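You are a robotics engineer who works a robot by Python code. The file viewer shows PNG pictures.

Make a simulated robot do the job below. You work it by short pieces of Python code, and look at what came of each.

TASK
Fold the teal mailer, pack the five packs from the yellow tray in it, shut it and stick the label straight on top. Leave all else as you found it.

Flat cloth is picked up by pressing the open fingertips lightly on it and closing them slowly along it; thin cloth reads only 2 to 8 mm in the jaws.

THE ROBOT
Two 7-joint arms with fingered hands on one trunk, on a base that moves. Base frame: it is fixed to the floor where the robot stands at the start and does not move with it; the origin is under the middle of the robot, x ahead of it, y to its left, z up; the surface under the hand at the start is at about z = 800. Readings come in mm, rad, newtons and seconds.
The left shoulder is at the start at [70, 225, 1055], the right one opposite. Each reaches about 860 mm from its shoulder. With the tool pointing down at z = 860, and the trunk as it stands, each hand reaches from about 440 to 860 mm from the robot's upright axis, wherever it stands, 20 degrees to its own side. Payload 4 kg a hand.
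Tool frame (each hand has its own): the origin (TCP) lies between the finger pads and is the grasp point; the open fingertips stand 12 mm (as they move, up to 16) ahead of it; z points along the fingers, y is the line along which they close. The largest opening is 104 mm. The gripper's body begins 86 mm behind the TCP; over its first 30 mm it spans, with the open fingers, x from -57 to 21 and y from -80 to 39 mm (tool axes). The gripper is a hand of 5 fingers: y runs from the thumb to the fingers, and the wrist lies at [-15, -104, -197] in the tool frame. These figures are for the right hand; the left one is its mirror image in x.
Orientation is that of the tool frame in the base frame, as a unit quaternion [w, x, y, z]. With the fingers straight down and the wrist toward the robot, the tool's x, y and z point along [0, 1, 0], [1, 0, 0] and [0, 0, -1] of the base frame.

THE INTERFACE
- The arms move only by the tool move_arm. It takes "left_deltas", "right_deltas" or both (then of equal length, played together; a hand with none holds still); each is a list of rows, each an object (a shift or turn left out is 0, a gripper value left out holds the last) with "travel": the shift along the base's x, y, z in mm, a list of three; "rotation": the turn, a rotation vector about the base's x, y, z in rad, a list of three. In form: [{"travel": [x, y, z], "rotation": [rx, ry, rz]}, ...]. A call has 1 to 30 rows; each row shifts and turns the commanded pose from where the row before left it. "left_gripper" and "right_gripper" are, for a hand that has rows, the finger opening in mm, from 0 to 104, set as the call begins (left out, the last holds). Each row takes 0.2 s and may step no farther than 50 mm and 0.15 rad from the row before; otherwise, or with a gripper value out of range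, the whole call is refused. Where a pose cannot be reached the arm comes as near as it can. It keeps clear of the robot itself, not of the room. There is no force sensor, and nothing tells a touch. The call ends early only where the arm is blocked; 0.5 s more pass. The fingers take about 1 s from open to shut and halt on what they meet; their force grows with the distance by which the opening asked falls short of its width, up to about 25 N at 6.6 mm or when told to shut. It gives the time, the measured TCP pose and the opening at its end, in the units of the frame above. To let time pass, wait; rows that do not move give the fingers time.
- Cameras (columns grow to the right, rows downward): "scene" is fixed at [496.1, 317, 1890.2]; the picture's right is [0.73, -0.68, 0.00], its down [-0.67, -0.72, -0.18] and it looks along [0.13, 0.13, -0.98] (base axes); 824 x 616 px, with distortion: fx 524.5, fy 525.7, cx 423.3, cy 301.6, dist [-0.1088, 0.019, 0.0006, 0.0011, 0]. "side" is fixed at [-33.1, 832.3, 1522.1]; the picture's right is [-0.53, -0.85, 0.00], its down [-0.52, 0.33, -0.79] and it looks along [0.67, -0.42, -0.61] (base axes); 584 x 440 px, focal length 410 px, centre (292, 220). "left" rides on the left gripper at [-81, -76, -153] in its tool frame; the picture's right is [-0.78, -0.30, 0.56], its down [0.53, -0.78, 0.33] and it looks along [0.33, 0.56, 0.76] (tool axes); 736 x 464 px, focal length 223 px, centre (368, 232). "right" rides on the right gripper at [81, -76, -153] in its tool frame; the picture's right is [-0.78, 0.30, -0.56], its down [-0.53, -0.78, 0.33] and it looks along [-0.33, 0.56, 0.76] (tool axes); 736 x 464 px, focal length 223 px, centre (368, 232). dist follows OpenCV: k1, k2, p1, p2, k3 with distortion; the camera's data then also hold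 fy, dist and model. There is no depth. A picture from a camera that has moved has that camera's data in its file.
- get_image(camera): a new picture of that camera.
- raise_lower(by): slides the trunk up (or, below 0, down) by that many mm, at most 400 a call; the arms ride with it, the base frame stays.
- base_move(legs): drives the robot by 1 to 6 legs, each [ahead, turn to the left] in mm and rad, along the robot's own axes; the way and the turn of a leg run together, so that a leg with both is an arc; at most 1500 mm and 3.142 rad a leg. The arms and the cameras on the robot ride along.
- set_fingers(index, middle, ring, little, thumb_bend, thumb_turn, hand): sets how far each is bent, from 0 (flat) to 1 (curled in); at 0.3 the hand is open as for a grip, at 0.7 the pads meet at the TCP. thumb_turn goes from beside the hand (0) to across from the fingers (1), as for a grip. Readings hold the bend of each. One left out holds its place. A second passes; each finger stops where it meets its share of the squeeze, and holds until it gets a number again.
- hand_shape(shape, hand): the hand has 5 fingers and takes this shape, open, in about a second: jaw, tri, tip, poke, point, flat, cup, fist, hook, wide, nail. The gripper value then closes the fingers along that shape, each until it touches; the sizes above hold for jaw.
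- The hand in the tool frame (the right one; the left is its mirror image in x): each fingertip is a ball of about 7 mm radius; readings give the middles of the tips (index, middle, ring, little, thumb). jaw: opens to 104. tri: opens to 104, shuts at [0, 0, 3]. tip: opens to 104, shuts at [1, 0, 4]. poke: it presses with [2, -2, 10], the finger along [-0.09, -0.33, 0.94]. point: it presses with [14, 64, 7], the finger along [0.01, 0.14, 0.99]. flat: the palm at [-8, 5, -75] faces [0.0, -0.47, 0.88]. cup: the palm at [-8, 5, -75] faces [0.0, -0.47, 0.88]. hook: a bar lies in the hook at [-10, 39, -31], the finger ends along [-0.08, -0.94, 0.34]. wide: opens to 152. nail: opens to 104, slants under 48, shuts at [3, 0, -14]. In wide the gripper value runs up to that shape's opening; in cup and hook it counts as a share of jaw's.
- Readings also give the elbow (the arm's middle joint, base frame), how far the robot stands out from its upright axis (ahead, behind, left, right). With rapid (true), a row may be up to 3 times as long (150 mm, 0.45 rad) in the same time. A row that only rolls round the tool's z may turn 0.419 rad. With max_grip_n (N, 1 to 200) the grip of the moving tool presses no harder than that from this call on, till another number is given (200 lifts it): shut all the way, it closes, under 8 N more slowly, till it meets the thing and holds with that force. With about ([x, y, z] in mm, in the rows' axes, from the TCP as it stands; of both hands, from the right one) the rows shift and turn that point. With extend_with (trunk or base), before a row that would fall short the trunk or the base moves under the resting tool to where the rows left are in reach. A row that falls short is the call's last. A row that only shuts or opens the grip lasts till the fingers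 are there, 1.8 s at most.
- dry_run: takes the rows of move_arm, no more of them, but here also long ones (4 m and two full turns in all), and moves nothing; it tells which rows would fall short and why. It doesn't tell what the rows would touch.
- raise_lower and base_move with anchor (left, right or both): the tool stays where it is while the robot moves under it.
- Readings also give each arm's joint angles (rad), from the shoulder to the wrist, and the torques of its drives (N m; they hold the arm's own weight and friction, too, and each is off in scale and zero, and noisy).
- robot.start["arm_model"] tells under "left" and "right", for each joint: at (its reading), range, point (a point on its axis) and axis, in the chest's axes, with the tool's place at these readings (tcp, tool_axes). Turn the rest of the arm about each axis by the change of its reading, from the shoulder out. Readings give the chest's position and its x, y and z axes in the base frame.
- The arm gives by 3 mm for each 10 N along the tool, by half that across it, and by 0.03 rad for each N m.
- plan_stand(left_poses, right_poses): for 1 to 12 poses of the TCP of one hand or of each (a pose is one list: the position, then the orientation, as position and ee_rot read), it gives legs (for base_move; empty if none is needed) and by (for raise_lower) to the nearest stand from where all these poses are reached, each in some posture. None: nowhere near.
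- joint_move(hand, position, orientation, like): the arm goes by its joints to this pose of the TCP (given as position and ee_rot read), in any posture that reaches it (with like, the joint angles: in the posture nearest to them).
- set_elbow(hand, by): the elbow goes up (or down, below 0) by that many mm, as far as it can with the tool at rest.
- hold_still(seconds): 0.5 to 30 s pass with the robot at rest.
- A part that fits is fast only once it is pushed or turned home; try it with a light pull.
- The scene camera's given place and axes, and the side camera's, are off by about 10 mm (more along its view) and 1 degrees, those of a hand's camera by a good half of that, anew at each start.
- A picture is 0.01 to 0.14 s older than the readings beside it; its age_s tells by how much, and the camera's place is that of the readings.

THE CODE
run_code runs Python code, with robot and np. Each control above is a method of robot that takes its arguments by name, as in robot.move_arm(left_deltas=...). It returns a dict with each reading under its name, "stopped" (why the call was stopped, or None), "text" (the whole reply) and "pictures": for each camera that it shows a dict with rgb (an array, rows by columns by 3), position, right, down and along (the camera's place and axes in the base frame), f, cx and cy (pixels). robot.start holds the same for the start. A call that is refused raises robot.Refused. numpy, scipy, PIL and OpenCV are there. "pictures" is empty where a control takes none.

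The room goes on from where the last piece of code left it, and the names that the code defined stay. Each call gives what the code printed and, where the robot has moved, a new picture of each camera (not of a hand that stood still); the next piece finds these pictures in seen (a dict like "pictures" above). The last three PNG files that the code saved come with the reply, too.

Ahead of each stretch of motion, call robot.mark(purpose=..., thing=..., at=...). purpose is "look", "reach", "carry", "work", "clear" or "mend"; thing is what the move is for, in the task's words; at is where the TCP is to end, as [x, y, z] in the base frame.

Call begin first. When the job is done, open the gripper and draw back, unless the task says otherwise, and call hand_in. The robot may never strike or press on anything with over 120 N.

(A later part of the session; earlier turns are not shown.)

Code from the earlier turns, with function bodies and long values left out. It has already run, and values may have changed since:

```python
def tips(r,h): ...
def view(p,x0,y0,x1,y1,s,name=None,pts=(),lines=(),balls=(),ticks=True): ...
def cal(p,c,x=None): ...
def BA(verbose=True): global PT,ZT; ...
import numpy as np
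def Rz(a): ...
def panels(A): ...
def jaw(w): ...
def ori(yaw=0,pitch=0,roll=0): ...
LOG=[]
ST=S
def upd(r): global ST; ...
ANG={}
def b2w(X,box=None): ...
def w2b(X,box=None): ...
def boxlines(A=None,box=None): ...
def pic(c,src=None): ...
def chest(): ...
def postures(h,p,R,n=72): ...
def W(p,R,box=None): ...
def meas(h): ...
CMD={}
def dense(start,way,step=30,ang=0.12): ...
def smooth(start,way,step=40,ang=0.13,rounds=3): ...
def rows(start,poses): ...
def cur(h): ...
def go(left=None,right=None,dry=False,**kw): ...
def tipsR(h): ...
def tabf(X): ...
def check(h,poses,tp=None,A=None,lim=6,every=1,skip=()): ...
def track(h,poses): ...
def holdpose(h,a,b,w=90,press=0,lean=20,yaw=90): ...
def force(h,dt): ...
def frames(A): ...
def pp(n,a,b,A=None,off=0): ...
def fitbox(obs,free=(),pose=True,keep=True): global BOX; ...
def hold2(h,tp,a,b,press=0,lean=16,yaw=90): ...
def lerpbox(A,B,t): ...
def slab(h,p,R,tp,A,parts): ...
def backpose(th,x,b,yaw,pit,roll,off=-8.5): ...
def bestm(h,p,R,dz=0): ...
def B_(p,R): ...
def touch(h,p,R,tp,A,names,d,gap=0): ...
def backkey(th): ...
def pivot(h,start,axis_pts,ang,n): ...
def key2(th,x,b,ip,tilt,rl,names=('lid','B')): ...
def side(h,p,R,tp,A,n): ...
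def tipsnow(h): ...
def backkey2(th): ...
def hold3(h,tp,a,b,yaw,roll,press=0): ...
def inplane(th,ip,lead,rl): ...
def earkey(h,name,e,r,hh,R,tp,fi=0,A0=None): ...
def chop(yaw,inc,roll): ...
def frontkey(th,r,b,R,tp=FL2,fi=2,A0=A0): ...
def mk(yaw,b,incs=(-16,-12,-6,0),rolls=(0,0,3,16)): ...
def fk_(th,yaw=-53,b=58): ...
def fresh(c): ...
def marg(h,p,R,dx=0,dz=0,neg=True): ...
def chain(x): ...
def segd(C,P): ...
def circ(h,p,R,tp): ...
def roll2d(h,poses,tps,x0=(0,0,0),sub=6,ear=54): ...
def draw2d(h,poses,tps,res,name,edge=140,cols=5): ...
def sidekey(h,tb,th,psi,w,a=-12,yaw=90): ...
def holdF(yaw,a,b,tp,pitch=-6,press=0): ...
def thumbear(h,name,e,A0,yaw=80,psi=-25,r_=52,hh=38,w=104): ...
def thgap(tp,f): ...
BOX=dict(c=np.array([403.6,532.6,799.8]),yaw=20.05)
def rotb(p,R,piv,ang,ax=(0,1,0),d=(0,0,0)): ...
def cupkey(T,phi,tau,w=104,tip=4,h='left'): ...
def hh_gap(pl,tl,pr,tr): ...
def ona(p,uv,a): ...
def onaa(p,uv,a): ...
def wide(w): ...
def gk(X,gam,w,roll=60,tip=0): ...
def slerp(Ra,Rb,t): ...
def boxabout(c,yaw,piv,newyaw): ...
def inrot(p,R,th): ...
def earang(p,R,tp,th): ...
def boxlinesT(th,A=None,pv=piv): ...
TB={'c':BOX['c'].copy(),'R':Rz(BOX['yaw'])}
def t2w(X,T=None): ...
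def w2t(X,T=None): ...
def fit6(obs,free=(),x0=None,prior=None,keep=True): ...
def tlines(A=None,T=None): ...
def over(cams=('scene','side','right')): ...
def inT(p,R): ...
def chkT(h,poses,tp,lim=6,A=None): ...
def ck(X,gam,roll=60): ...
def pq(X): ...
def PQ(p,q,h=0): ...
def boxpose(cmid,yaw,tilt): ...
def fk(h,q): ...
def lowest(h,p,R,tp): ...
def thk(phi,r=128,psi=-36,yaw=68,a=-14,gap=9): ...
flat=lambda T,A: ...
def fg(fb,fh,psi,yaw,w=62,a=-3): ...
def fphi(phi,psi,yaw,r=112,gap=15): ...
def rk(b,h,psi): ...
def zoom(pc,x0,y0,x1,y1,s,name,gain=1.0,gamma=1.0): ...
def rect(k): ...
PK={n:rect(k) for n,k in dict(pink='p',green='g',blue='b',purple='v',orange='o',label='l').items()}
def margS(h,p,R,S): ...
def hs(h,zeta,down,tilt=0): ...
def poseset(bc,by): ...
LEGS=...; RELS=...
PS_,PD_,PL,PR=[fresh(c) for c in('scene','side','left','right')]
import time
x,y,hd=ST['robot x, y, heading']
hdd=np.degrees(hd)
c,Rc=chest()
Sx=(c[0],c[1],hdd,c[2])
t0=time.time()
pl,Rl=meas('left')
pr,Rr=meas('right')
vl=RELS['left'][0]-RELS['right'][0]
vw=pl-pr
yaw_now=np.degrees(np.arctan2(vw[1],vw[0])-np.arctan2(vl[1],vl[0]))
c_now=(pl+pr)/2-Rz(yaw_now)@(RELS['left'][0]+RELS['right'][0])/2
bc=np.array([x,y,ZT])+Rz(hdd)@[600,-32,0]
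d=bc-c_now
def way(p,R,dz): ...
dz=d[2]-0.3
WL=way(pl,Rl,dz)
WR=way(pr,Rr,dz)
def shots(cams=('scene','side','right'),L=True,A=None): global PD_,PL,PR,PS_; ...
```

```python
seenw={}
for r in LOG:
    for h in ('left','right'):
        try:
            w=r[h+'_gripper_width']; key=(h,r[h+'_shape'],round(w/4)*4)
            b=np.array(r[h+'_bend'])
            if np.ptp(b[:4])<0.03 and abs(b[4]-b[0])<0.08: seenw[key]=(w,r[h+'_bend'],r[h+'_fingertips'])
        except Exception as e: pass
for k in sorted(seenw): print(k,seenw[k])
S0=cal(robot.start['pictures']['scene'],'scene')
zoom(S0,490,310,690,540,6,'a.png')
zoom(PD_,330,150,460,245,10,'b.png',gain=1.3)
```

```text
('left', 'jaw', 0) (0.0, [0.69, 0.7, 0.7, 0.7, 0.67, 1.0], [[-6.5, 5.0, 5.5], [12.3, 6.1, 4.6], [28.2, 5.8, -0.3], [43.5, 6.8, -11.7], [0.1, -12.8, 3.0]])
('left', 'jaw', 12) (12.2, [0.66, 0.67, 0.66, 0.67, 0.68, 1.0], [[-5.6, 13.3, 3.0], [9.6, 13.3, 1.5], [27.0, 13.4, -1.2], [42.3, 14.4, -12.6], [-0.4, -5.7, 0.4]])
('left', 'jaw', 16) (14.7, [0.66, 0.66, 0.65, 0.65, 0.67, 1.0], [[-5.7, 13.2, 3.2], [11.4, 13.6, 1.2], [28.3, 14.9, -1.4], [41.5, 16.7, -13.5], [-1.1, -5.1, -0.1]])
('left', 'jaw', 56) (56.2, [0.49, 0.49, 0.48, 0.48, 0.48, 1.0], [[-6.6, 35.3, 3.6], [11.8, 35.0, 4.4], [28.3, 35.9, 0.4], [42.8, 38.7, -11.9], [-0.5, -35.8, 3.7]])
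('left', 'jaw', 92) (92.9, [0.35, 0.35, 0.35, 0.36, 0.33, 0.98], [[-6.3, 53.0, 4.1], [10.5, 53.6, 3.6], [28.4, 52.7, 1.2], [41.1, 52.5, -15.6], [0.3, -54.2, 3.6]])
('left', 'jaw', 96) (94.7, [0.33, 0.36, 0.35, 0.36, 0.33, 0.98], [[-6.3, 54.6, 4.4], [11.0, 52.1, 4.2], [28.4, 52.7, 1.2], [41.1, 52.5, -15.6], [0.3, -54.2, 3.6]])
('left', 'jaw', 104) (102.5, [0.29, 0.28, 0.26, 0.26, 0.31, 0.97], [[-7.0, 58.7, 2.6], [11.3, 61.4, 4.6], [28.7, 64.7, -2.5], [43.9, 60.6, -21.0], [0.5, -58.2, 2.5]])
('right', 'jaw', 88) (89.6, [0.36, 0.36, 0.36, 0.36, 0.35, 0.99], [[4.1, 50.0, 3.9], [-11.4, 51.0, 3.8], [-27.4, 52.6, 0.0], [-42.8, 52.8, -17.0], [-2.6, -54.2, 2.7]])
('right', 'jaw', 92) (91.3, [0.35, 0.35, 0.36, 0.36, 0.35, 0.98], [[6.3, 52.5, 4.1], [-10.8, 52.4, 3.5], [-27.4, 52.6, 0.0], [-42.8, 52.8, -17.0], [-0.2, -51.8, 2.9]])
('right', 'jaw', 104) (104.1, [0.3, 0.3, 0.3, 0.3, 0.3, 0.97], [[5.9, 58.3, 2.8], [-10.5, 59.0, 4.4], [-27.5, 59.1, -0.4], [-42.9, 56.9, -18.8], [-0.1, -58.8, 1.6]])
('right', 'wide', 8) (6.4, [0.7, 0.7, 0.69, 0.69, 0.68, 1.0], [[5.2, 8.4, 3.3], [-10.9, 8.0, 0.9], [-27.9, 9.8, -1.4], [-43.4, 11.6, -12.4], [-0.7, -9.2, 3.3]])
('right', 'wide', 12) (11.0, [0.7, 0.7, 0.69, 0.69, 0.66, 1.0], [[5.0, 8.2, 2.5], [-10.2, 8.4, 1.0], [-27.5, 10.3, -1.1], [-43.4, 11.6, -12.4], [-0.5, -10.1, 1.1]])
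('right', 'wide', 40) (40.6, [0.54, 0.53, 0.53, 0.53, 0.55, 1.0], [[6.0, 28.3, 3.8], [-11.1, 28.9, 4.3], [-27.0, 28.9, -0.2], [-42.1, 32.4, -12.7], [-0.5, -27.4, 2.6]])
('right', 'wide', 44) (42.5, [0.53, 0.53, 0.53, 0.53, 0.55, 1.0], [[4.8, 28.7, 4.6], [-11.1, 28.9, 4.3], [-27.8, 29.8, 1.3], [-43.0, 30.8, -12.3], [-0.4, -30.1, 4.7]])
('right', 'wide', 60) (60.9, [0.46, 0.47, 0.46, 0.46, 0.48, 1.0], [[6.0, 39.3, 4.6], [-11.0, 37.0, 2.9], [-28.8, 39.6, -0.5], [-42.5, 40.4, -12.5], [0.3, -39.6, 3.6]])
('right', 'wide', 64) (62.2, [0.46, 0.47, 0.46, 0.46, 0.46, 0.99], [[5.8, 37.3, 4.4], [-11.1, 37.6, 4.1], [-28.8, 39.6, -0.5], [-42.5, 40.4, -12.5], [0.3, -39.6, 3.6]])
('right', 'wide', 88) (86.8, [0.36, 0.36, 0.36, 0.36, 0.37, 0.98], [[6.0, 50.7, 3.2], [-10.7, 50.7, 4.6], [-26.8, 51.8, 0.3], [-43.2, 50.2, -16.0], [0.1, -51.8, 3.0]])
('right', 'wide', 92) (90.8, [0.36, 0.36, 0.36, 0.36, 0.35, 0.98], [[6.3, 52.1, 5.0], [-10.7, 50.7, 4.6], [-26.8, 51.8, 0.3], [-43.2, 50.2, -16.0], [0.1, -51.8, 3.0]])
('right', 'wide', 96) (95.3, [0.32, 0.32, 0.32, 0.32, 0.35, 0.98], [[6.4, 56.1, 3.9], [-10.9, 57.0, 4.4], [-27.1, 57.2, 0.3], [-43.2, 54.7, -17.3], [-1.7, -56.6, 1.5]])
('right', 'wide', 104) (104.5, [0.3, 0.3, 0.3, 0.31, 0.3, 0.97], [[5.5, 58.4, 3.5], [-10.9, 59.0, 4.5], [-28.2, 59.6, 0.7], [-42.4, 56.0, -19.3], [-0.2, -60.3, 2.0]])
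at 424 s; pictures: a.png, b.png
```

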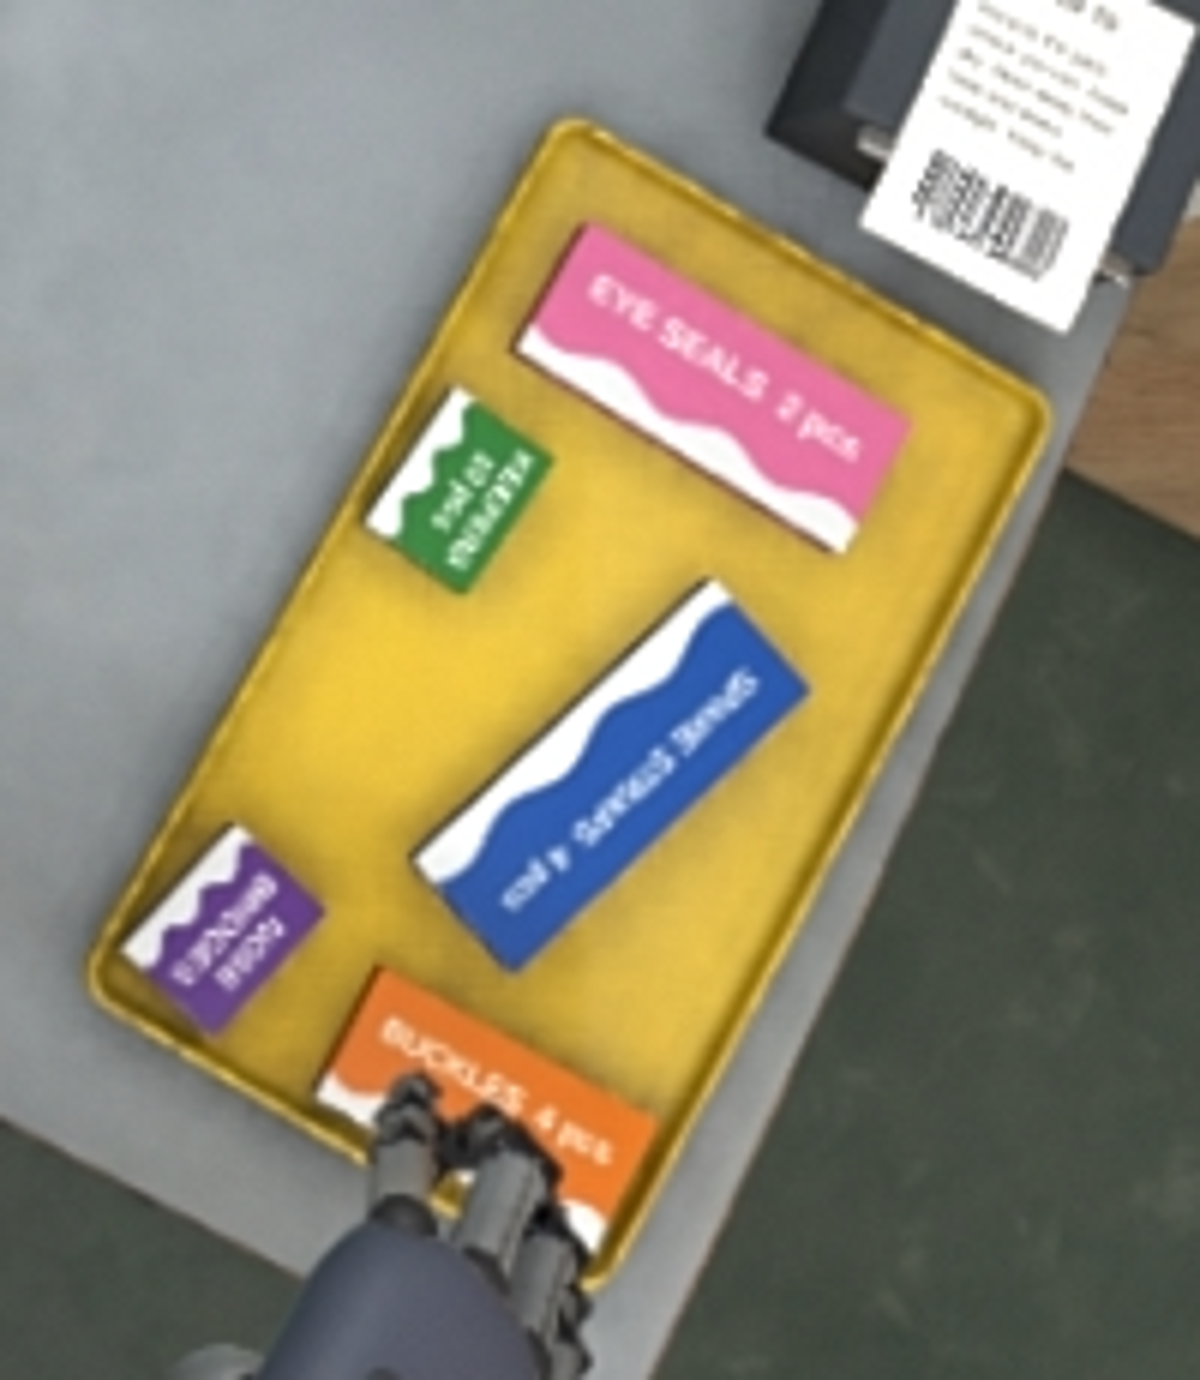

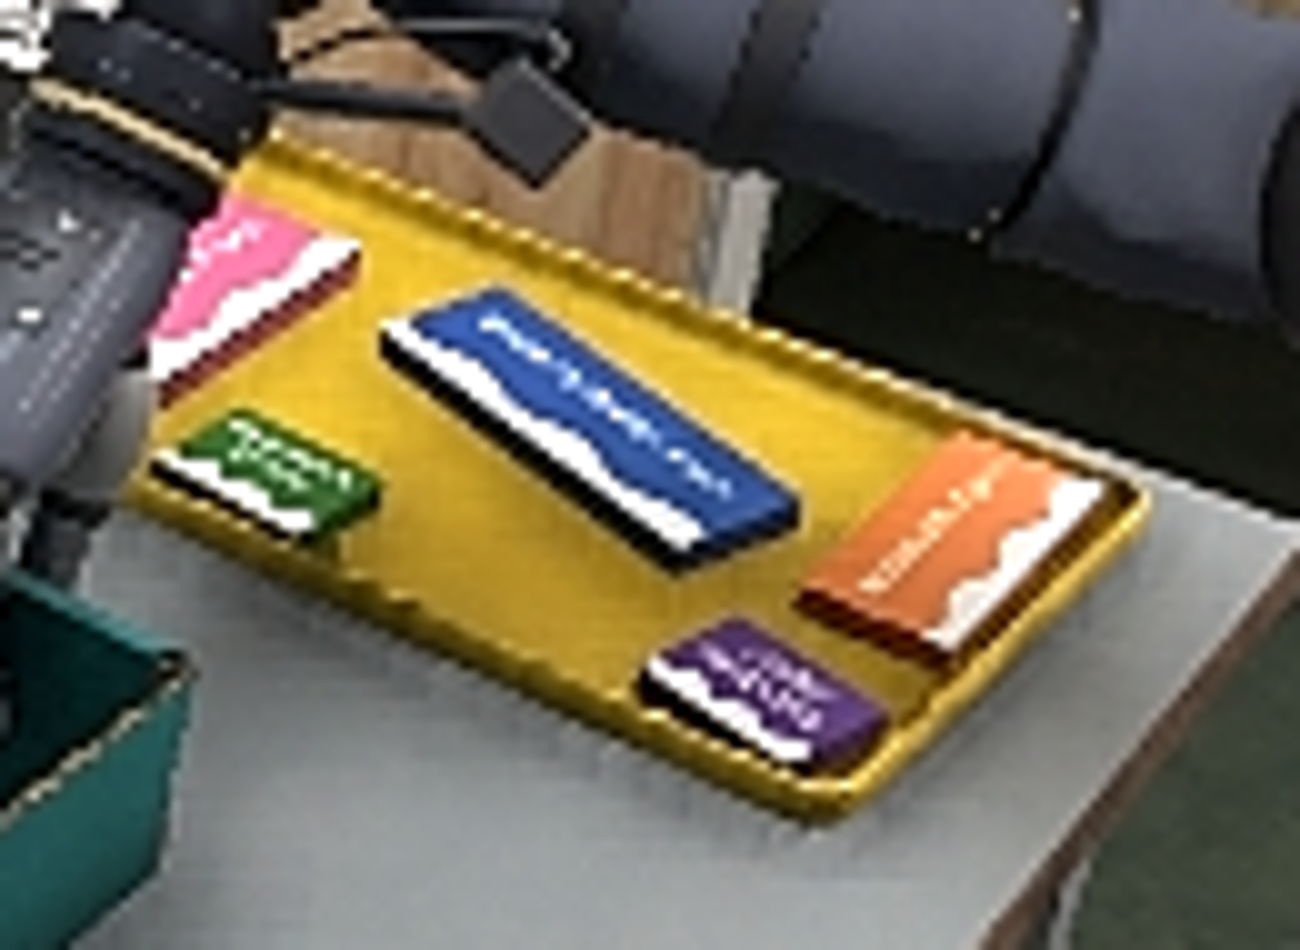

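```python
p,R=meas('right')
robot.mark(purpose='clear',thing='teal mailer',at=[float(v) for v in p+[0,0,65]])
r=upd(robot.move_arm(right_deltas=[{'travel':[0,0,0]},{'travel':[0,0,1]}],right_gripper=40)); CMD.pop('right',None)
print(ST['right_gripper_width'],B_(*meas('right'))[0],B_(*meas('left'))[0])
shots(('scene','side','left'),L=False)
zoom(PL,230,60,410,220,7,'c.png',gain=2.2,gamma=.8)
```

```text
40.1 [ -14.76861608 -108.3831887    36.6010554 ] [-12.01165979 111.36398237  38.5010554 ]
at 427 s; pictures: scene, right, side, a.png, b.png, c.png
```

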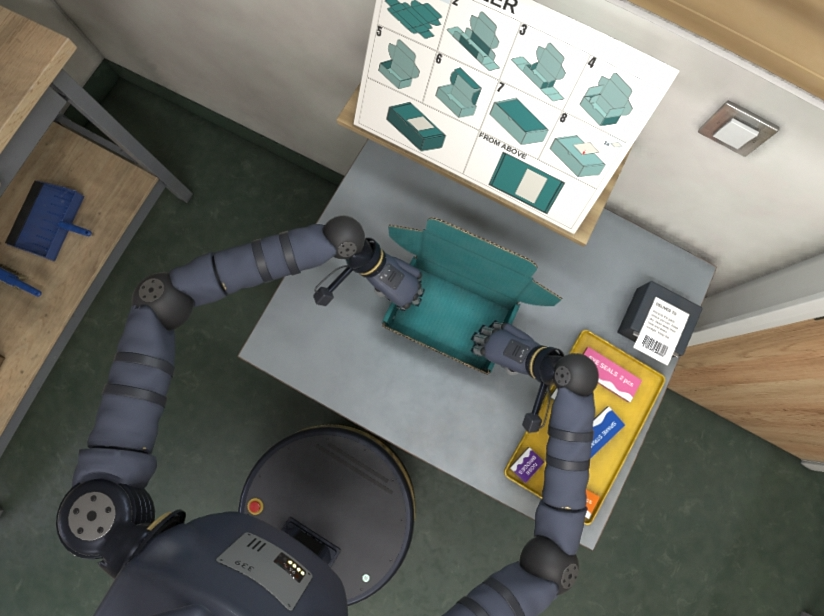

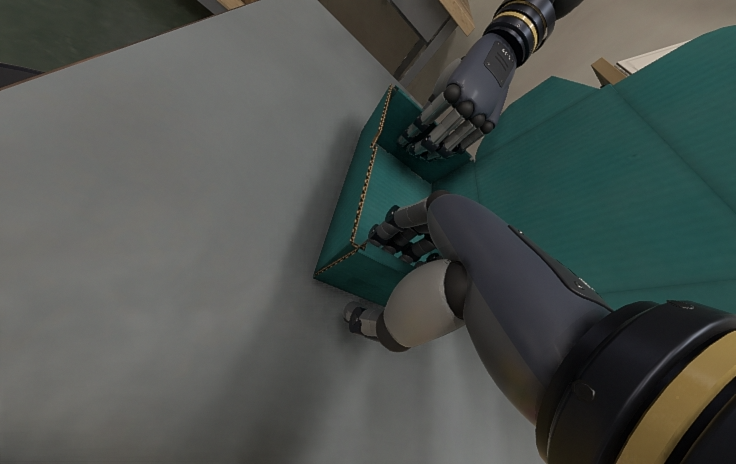

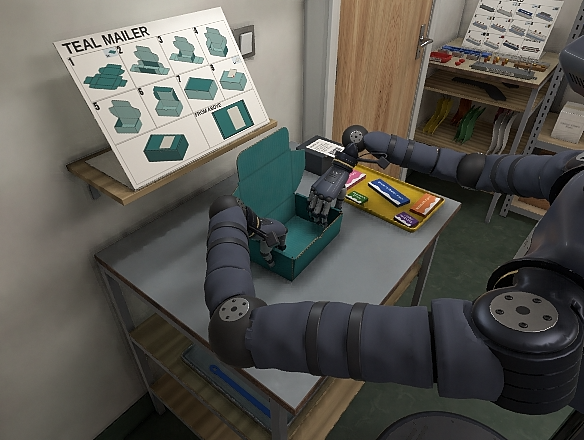

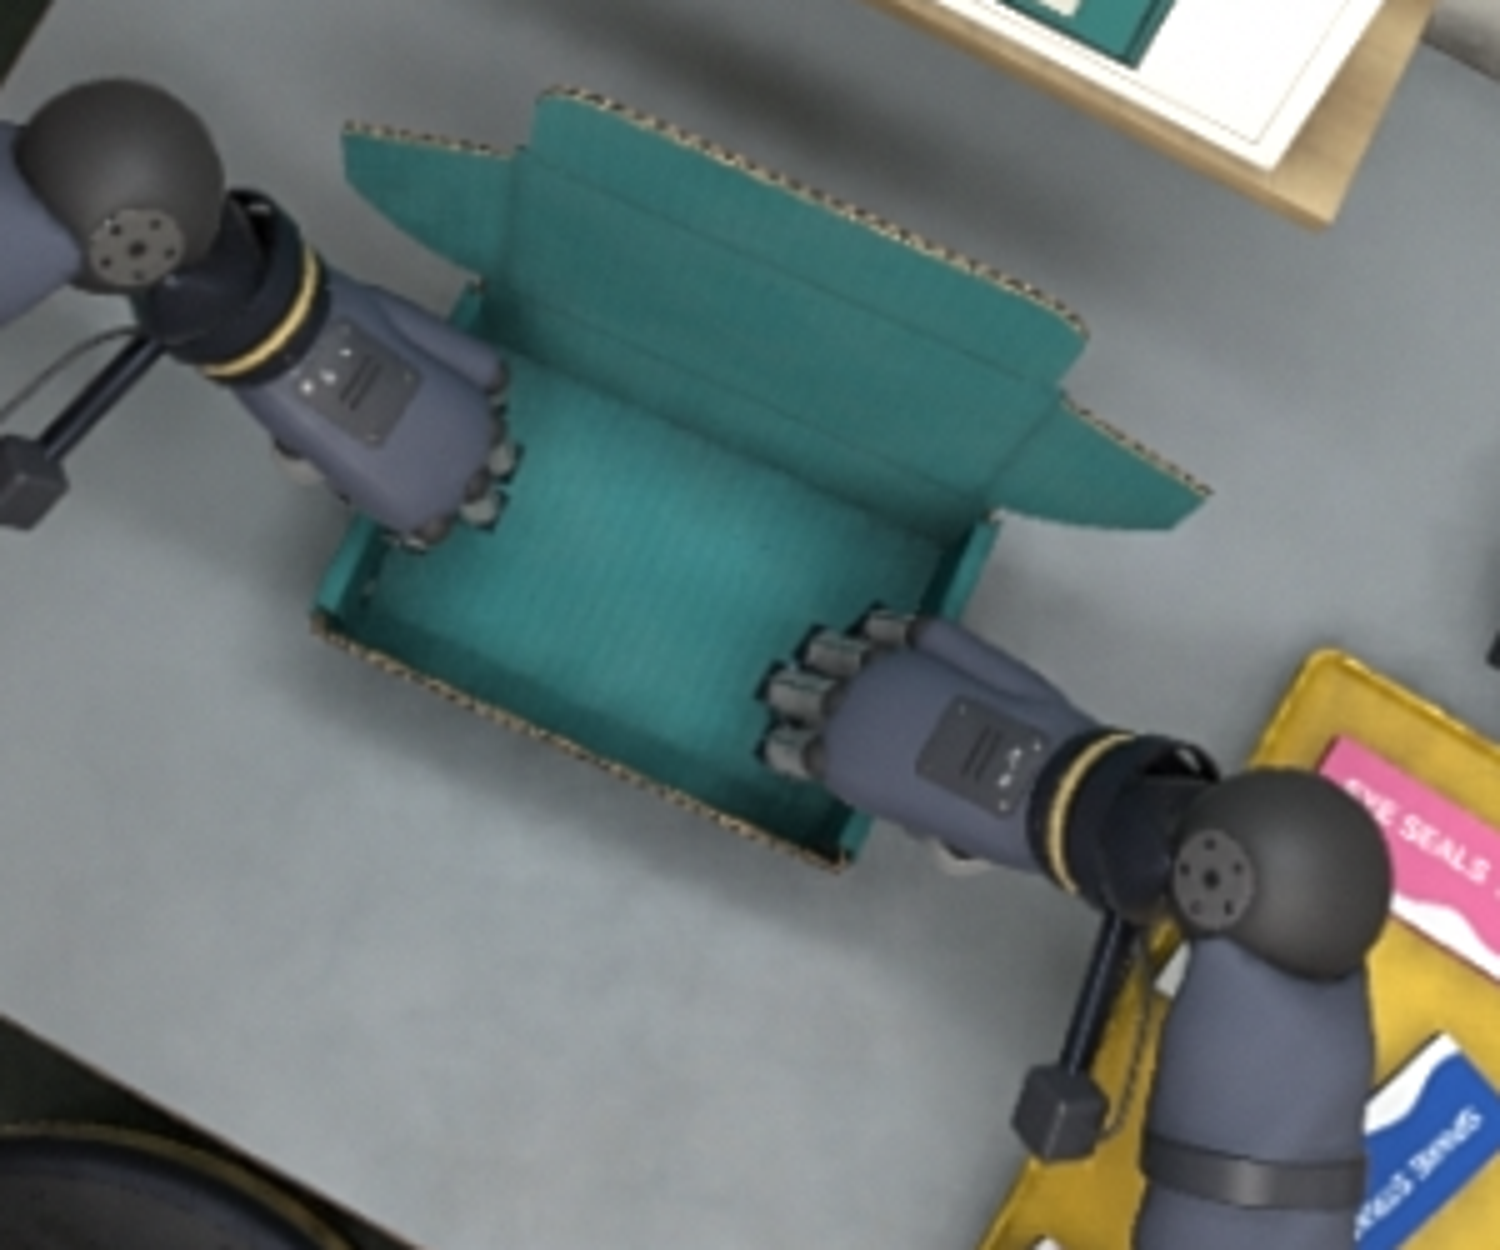

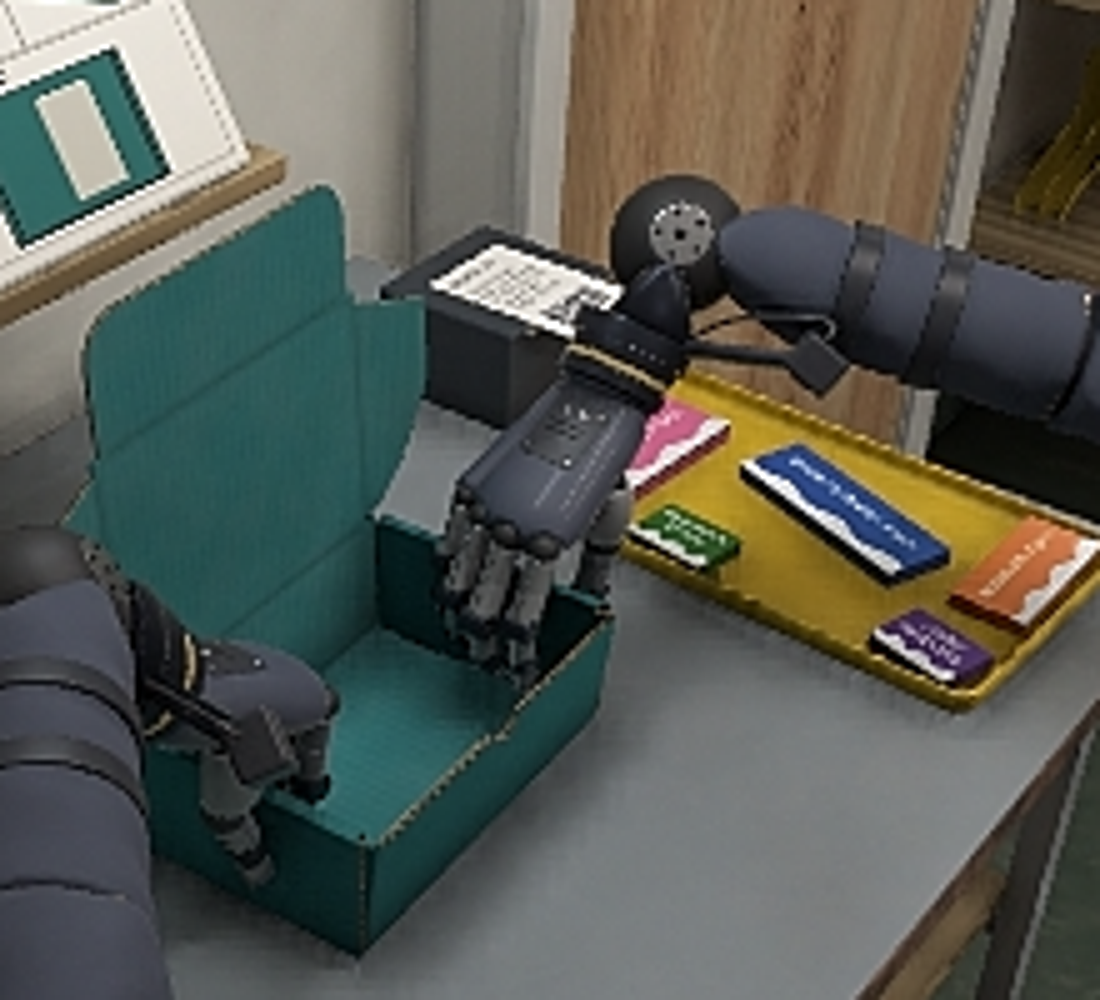

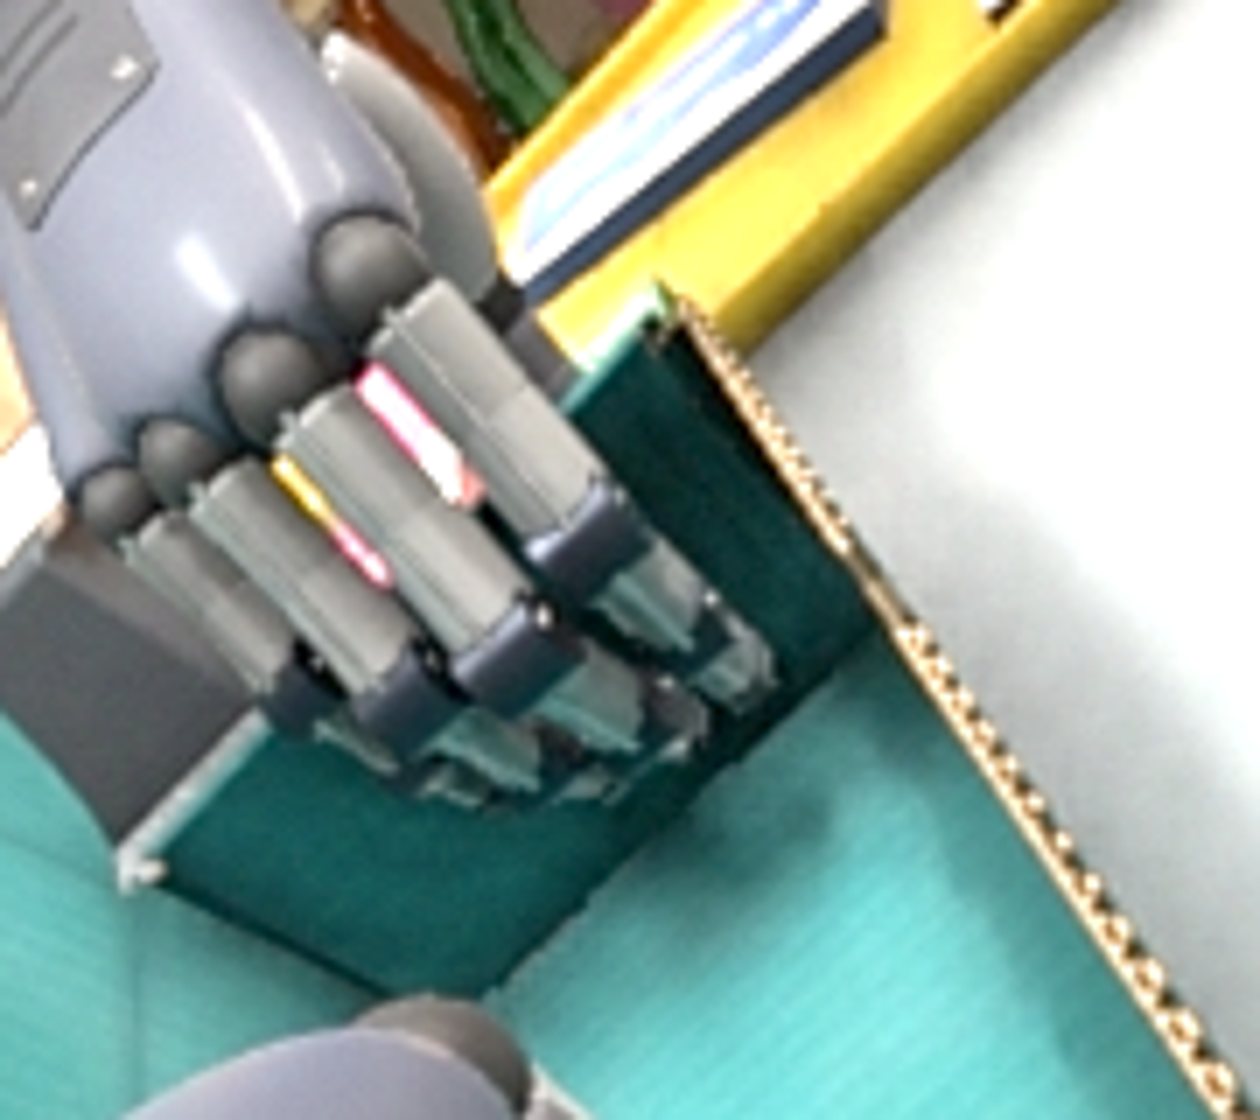

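```python
print({k:np.round(v[:4],0).tolist() for k,v in panels(ANG).items() if k in('F','B','lid','floor')}, list(panels(ANG)))
SO=(320,200); DO=(220,90)
fl=[k for k in panels(ANG)][0]
x_=fit6([(PS_,SO,5,[('dL',255,166.5,346,127),('dL',205,166.5,345,172),('dR',255,-166.5,1211,493),('dR',205,-166.5,1172,527),('lid',284.5,102,521,148),('lid',284.5,-102,1060,390),('F',-144.5,110,316,624),('F',-144.5,-110,843,868)]),
 (PD_,DO,5,[(fl,-73,112,358,955),(fl,-73,-112,595,712),('F',-144.5,110,368,853),('F',-144.5,-110,610,615),('dR',255,-166.5,422,299)])],free=('lid','dL','dR'),x0=[*BOX['c'],24,0,0],prior=flat)
BOX['c']=np.r_[x_[:2],ZT]; BOX['yaw']=x_[3]
print(B_(*meas('right'))[0],B_(*meas('left'))[0], w2b(tips(ST,'right')).round(0))
for yaw,cc in ((BOX['yaw'],BOX['c']),):
    o=poseset(cc,yaw); print({k:round(float(margS(h,p,R,Sx)[0]),2) for k,(h,p,R) in o.items()})
```

```text
{'floor': [[-72.0, -112.0, 1.0], [72.0, -112.0, 1.0], [72.0, 112.0, 1.0], [-72.0, 112.0, 1.0]], 'F': [[-72.0, -110.0, 1.0], [-72.0, 110.0, 1.0], [-78.0, 110.0, 73.0], [-78.0, -110.0, 73.0]], 'B': [[72.0, -110.0, 1.0], [72.0, 110.0, 1.0], [76.0, 110.0, 73.0], [76.0, -110.0, 73.0]], 'lid': [[76.0, -102.0, 73.0], [76.0, 102.0, 73.0], [90.0, 102.0, 213.0], [90.0, -102.0, 213.0]]} ['floor', 'F', 'B', 'lid', 'tuck', 'eFL', 'eBL', 'dL', 'oL', 'sL', 'iL', 'eFR', 'eBR', 'dR', 'oR', 'sR', 'iR']
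pose [ 6.608e+02  3.992e+02  7.998e+02  2.280e+01 -0.000e+00 -1.000e-01] {'lid': -0.4, 'dL': 6.8, 'dR': 0.3} res [0.8 0.9 0.1 0.1 0.6 0.6 0.7 0.9 0.7 0.5 0.8 0.2 0.2]
[ -43.29908575 -110.28561924   36.6010554 ] [-17.8301289  107.99803162  38.5010554 ] [[ -47.  -82.   35.]
 [ -29.  -85.   34.]
 [ -12.  -87.   38.]
 [   2.  -87.   51.]
 [ -47. -138.   31.]]
{'blue': 0.73, 'pink': 0.92, 'green': 0.85, 'purple': 0.24, 'orange': 0.43, 'drop': 0.78, 'dropH': 0.75, 'lab': 0.77, 'labput': 0.5, 'wallR': 0.67, 'wallL': 0.91, 'f0r': 1.09, 'f1r': 0.43, 'f2r': 0.51, 'f0l': 0.81, 'f1l': 0.25, 'f2l': 0.46, 'tk0': 0.72, 'tk1': 0.47, 'tk2': 0.46, 'back': 0.61}
at 427 s; pictures: none, as the robot has not moved
```

```python
pr,Rr=meas('right'); pl,Rl=meas('left')
Pb=np.r_[PK['blue']['c'][:2],0]
WR=smooth((pr,Rr),[(pr+[0,0,75],Rr),(np.r_[(pr[:2]+Pb[:2])/2-[15,0],915],ori(97,0)),(Pb+[0,0,900],ori(88,0)),(Pb+[0,0,862],ori(88,0))],step=40)
lb,Rlb=B_(pl,Rl)
Rw=hs('left',72,35)
WL=smooth((pl,Rl),[(pl+[0,0,75],Rl),W((-10,170,160),slerp(Rlb,Rw,.45)),W((52,222,215),Rw)],step=40,ang=.13)
print(len(WR),len(WL))
check('right',WR,jaw(40),lim=12); track('right',WR)
check('left',WL,jaw(40),lim=12); track('left',WL)
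print([w[0].round(0).tolist() for w in WR]); print([w2b(w[0]).round(0).tolist() for w in WL])
```

```text
9 18
0 [(11.8, 'f2', 'iR'), (11.8, 'f2', 'sR')]
right end q [ 0.9   1.03 -0.73  1.24  1.78 -1.44 -1.2 ] least margin 0.5 elbow [ 418. -165. 1034.]
6 [(9.5, 'f3', 'dL')]
7 [(6.9, 'f3', 'dL')]
8 [(8.5, 'f2', 'dL')]
9 [(11.8, 'f2', 'dL')]
left end q [ 1.25  1.06 -1.22  1.85  0.94 -0.67  1.74] least margin 0.67 elbow [ 147.  803. 1085.]
[[664.0, 280.0, 875.0], [664.0, 260.0, 905.0], [666.0, 223.0, 913.0], [669.0, 185.0, 914.0], [674.0, 147.0, 912.0], [681.0, 110.0, 910.0], [691.0, 73.0, 905.0], [701.0, 38.0, 895.0], [704.0, 26.0, 862.0]]
[[-18.0, 108.0, 77.0], [-17.0, 115.0, 108.0], [-16.0, 123.0, 121.0], [-15.0, 131.0, 130.0], [-14.0, 139.0, 137.0], [-12.0, 147.0, 143.0], [-10.0, 155.0, 149.0], [-7.0, 162.0, 155.0], [-3.0, 169.0, 161.0], [2.0, 176.0, 167.0], [7.0, 182.0, 173.0], [13.0, 188.0, 179.0], [19.0, 194.0, 185.0], [25.0, 200.0, 191.0], [32.0, 205.0, 197.0], [39.0, 211.0, 203.0], [45.0, 216.0, 209.0], [52.0, 222.0, 215.0]]
at 427 s; pictures: none, as the robot has not moved
```

```python
WL=[(pl,Rl)]*3+smooth((pl,Rl),[(pl+[0,0,80],Rl),W((-30,185,160),slerp(Rlb,Rw,.45)),W((52,228,215),Rw)],step=40,ang=.14)
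WR=smooth((pr,Rr),[(pr+[0,0,78],Rr),(np.r_[(pr[:2]+Pb[:2])/2-[15,0],915],ori(97,0)),(Pb+[0,0,900],ori(88,0)),(Pb+[0,0,862],ori(88,0))],step=20)
print(len(WL),len(WR)); check('left',WL,jaw(40),lim=12)
robot.mark(purpose='reach',thing='blue pack (spare straps)',at=[float(Pb[0]),float(Pb[1]),814.])
go(left=WL,right=WR,left_gripper=40)
shots(('scene','right','left'),L=True)
zoom(PR,150,100,560,400,4,'b.png')
```

```text
20 18
left off target [ 1.4  0.6 -1.2] turn [ 0.005 -0.001  0.004] w 40.1
right off target [-1.1 -0.1  0.8] turn [ 0.004 -0.     0.003] w 40.1
at 432 s; pictures: scene, right, left, side, a.png, c.png, b.png
```

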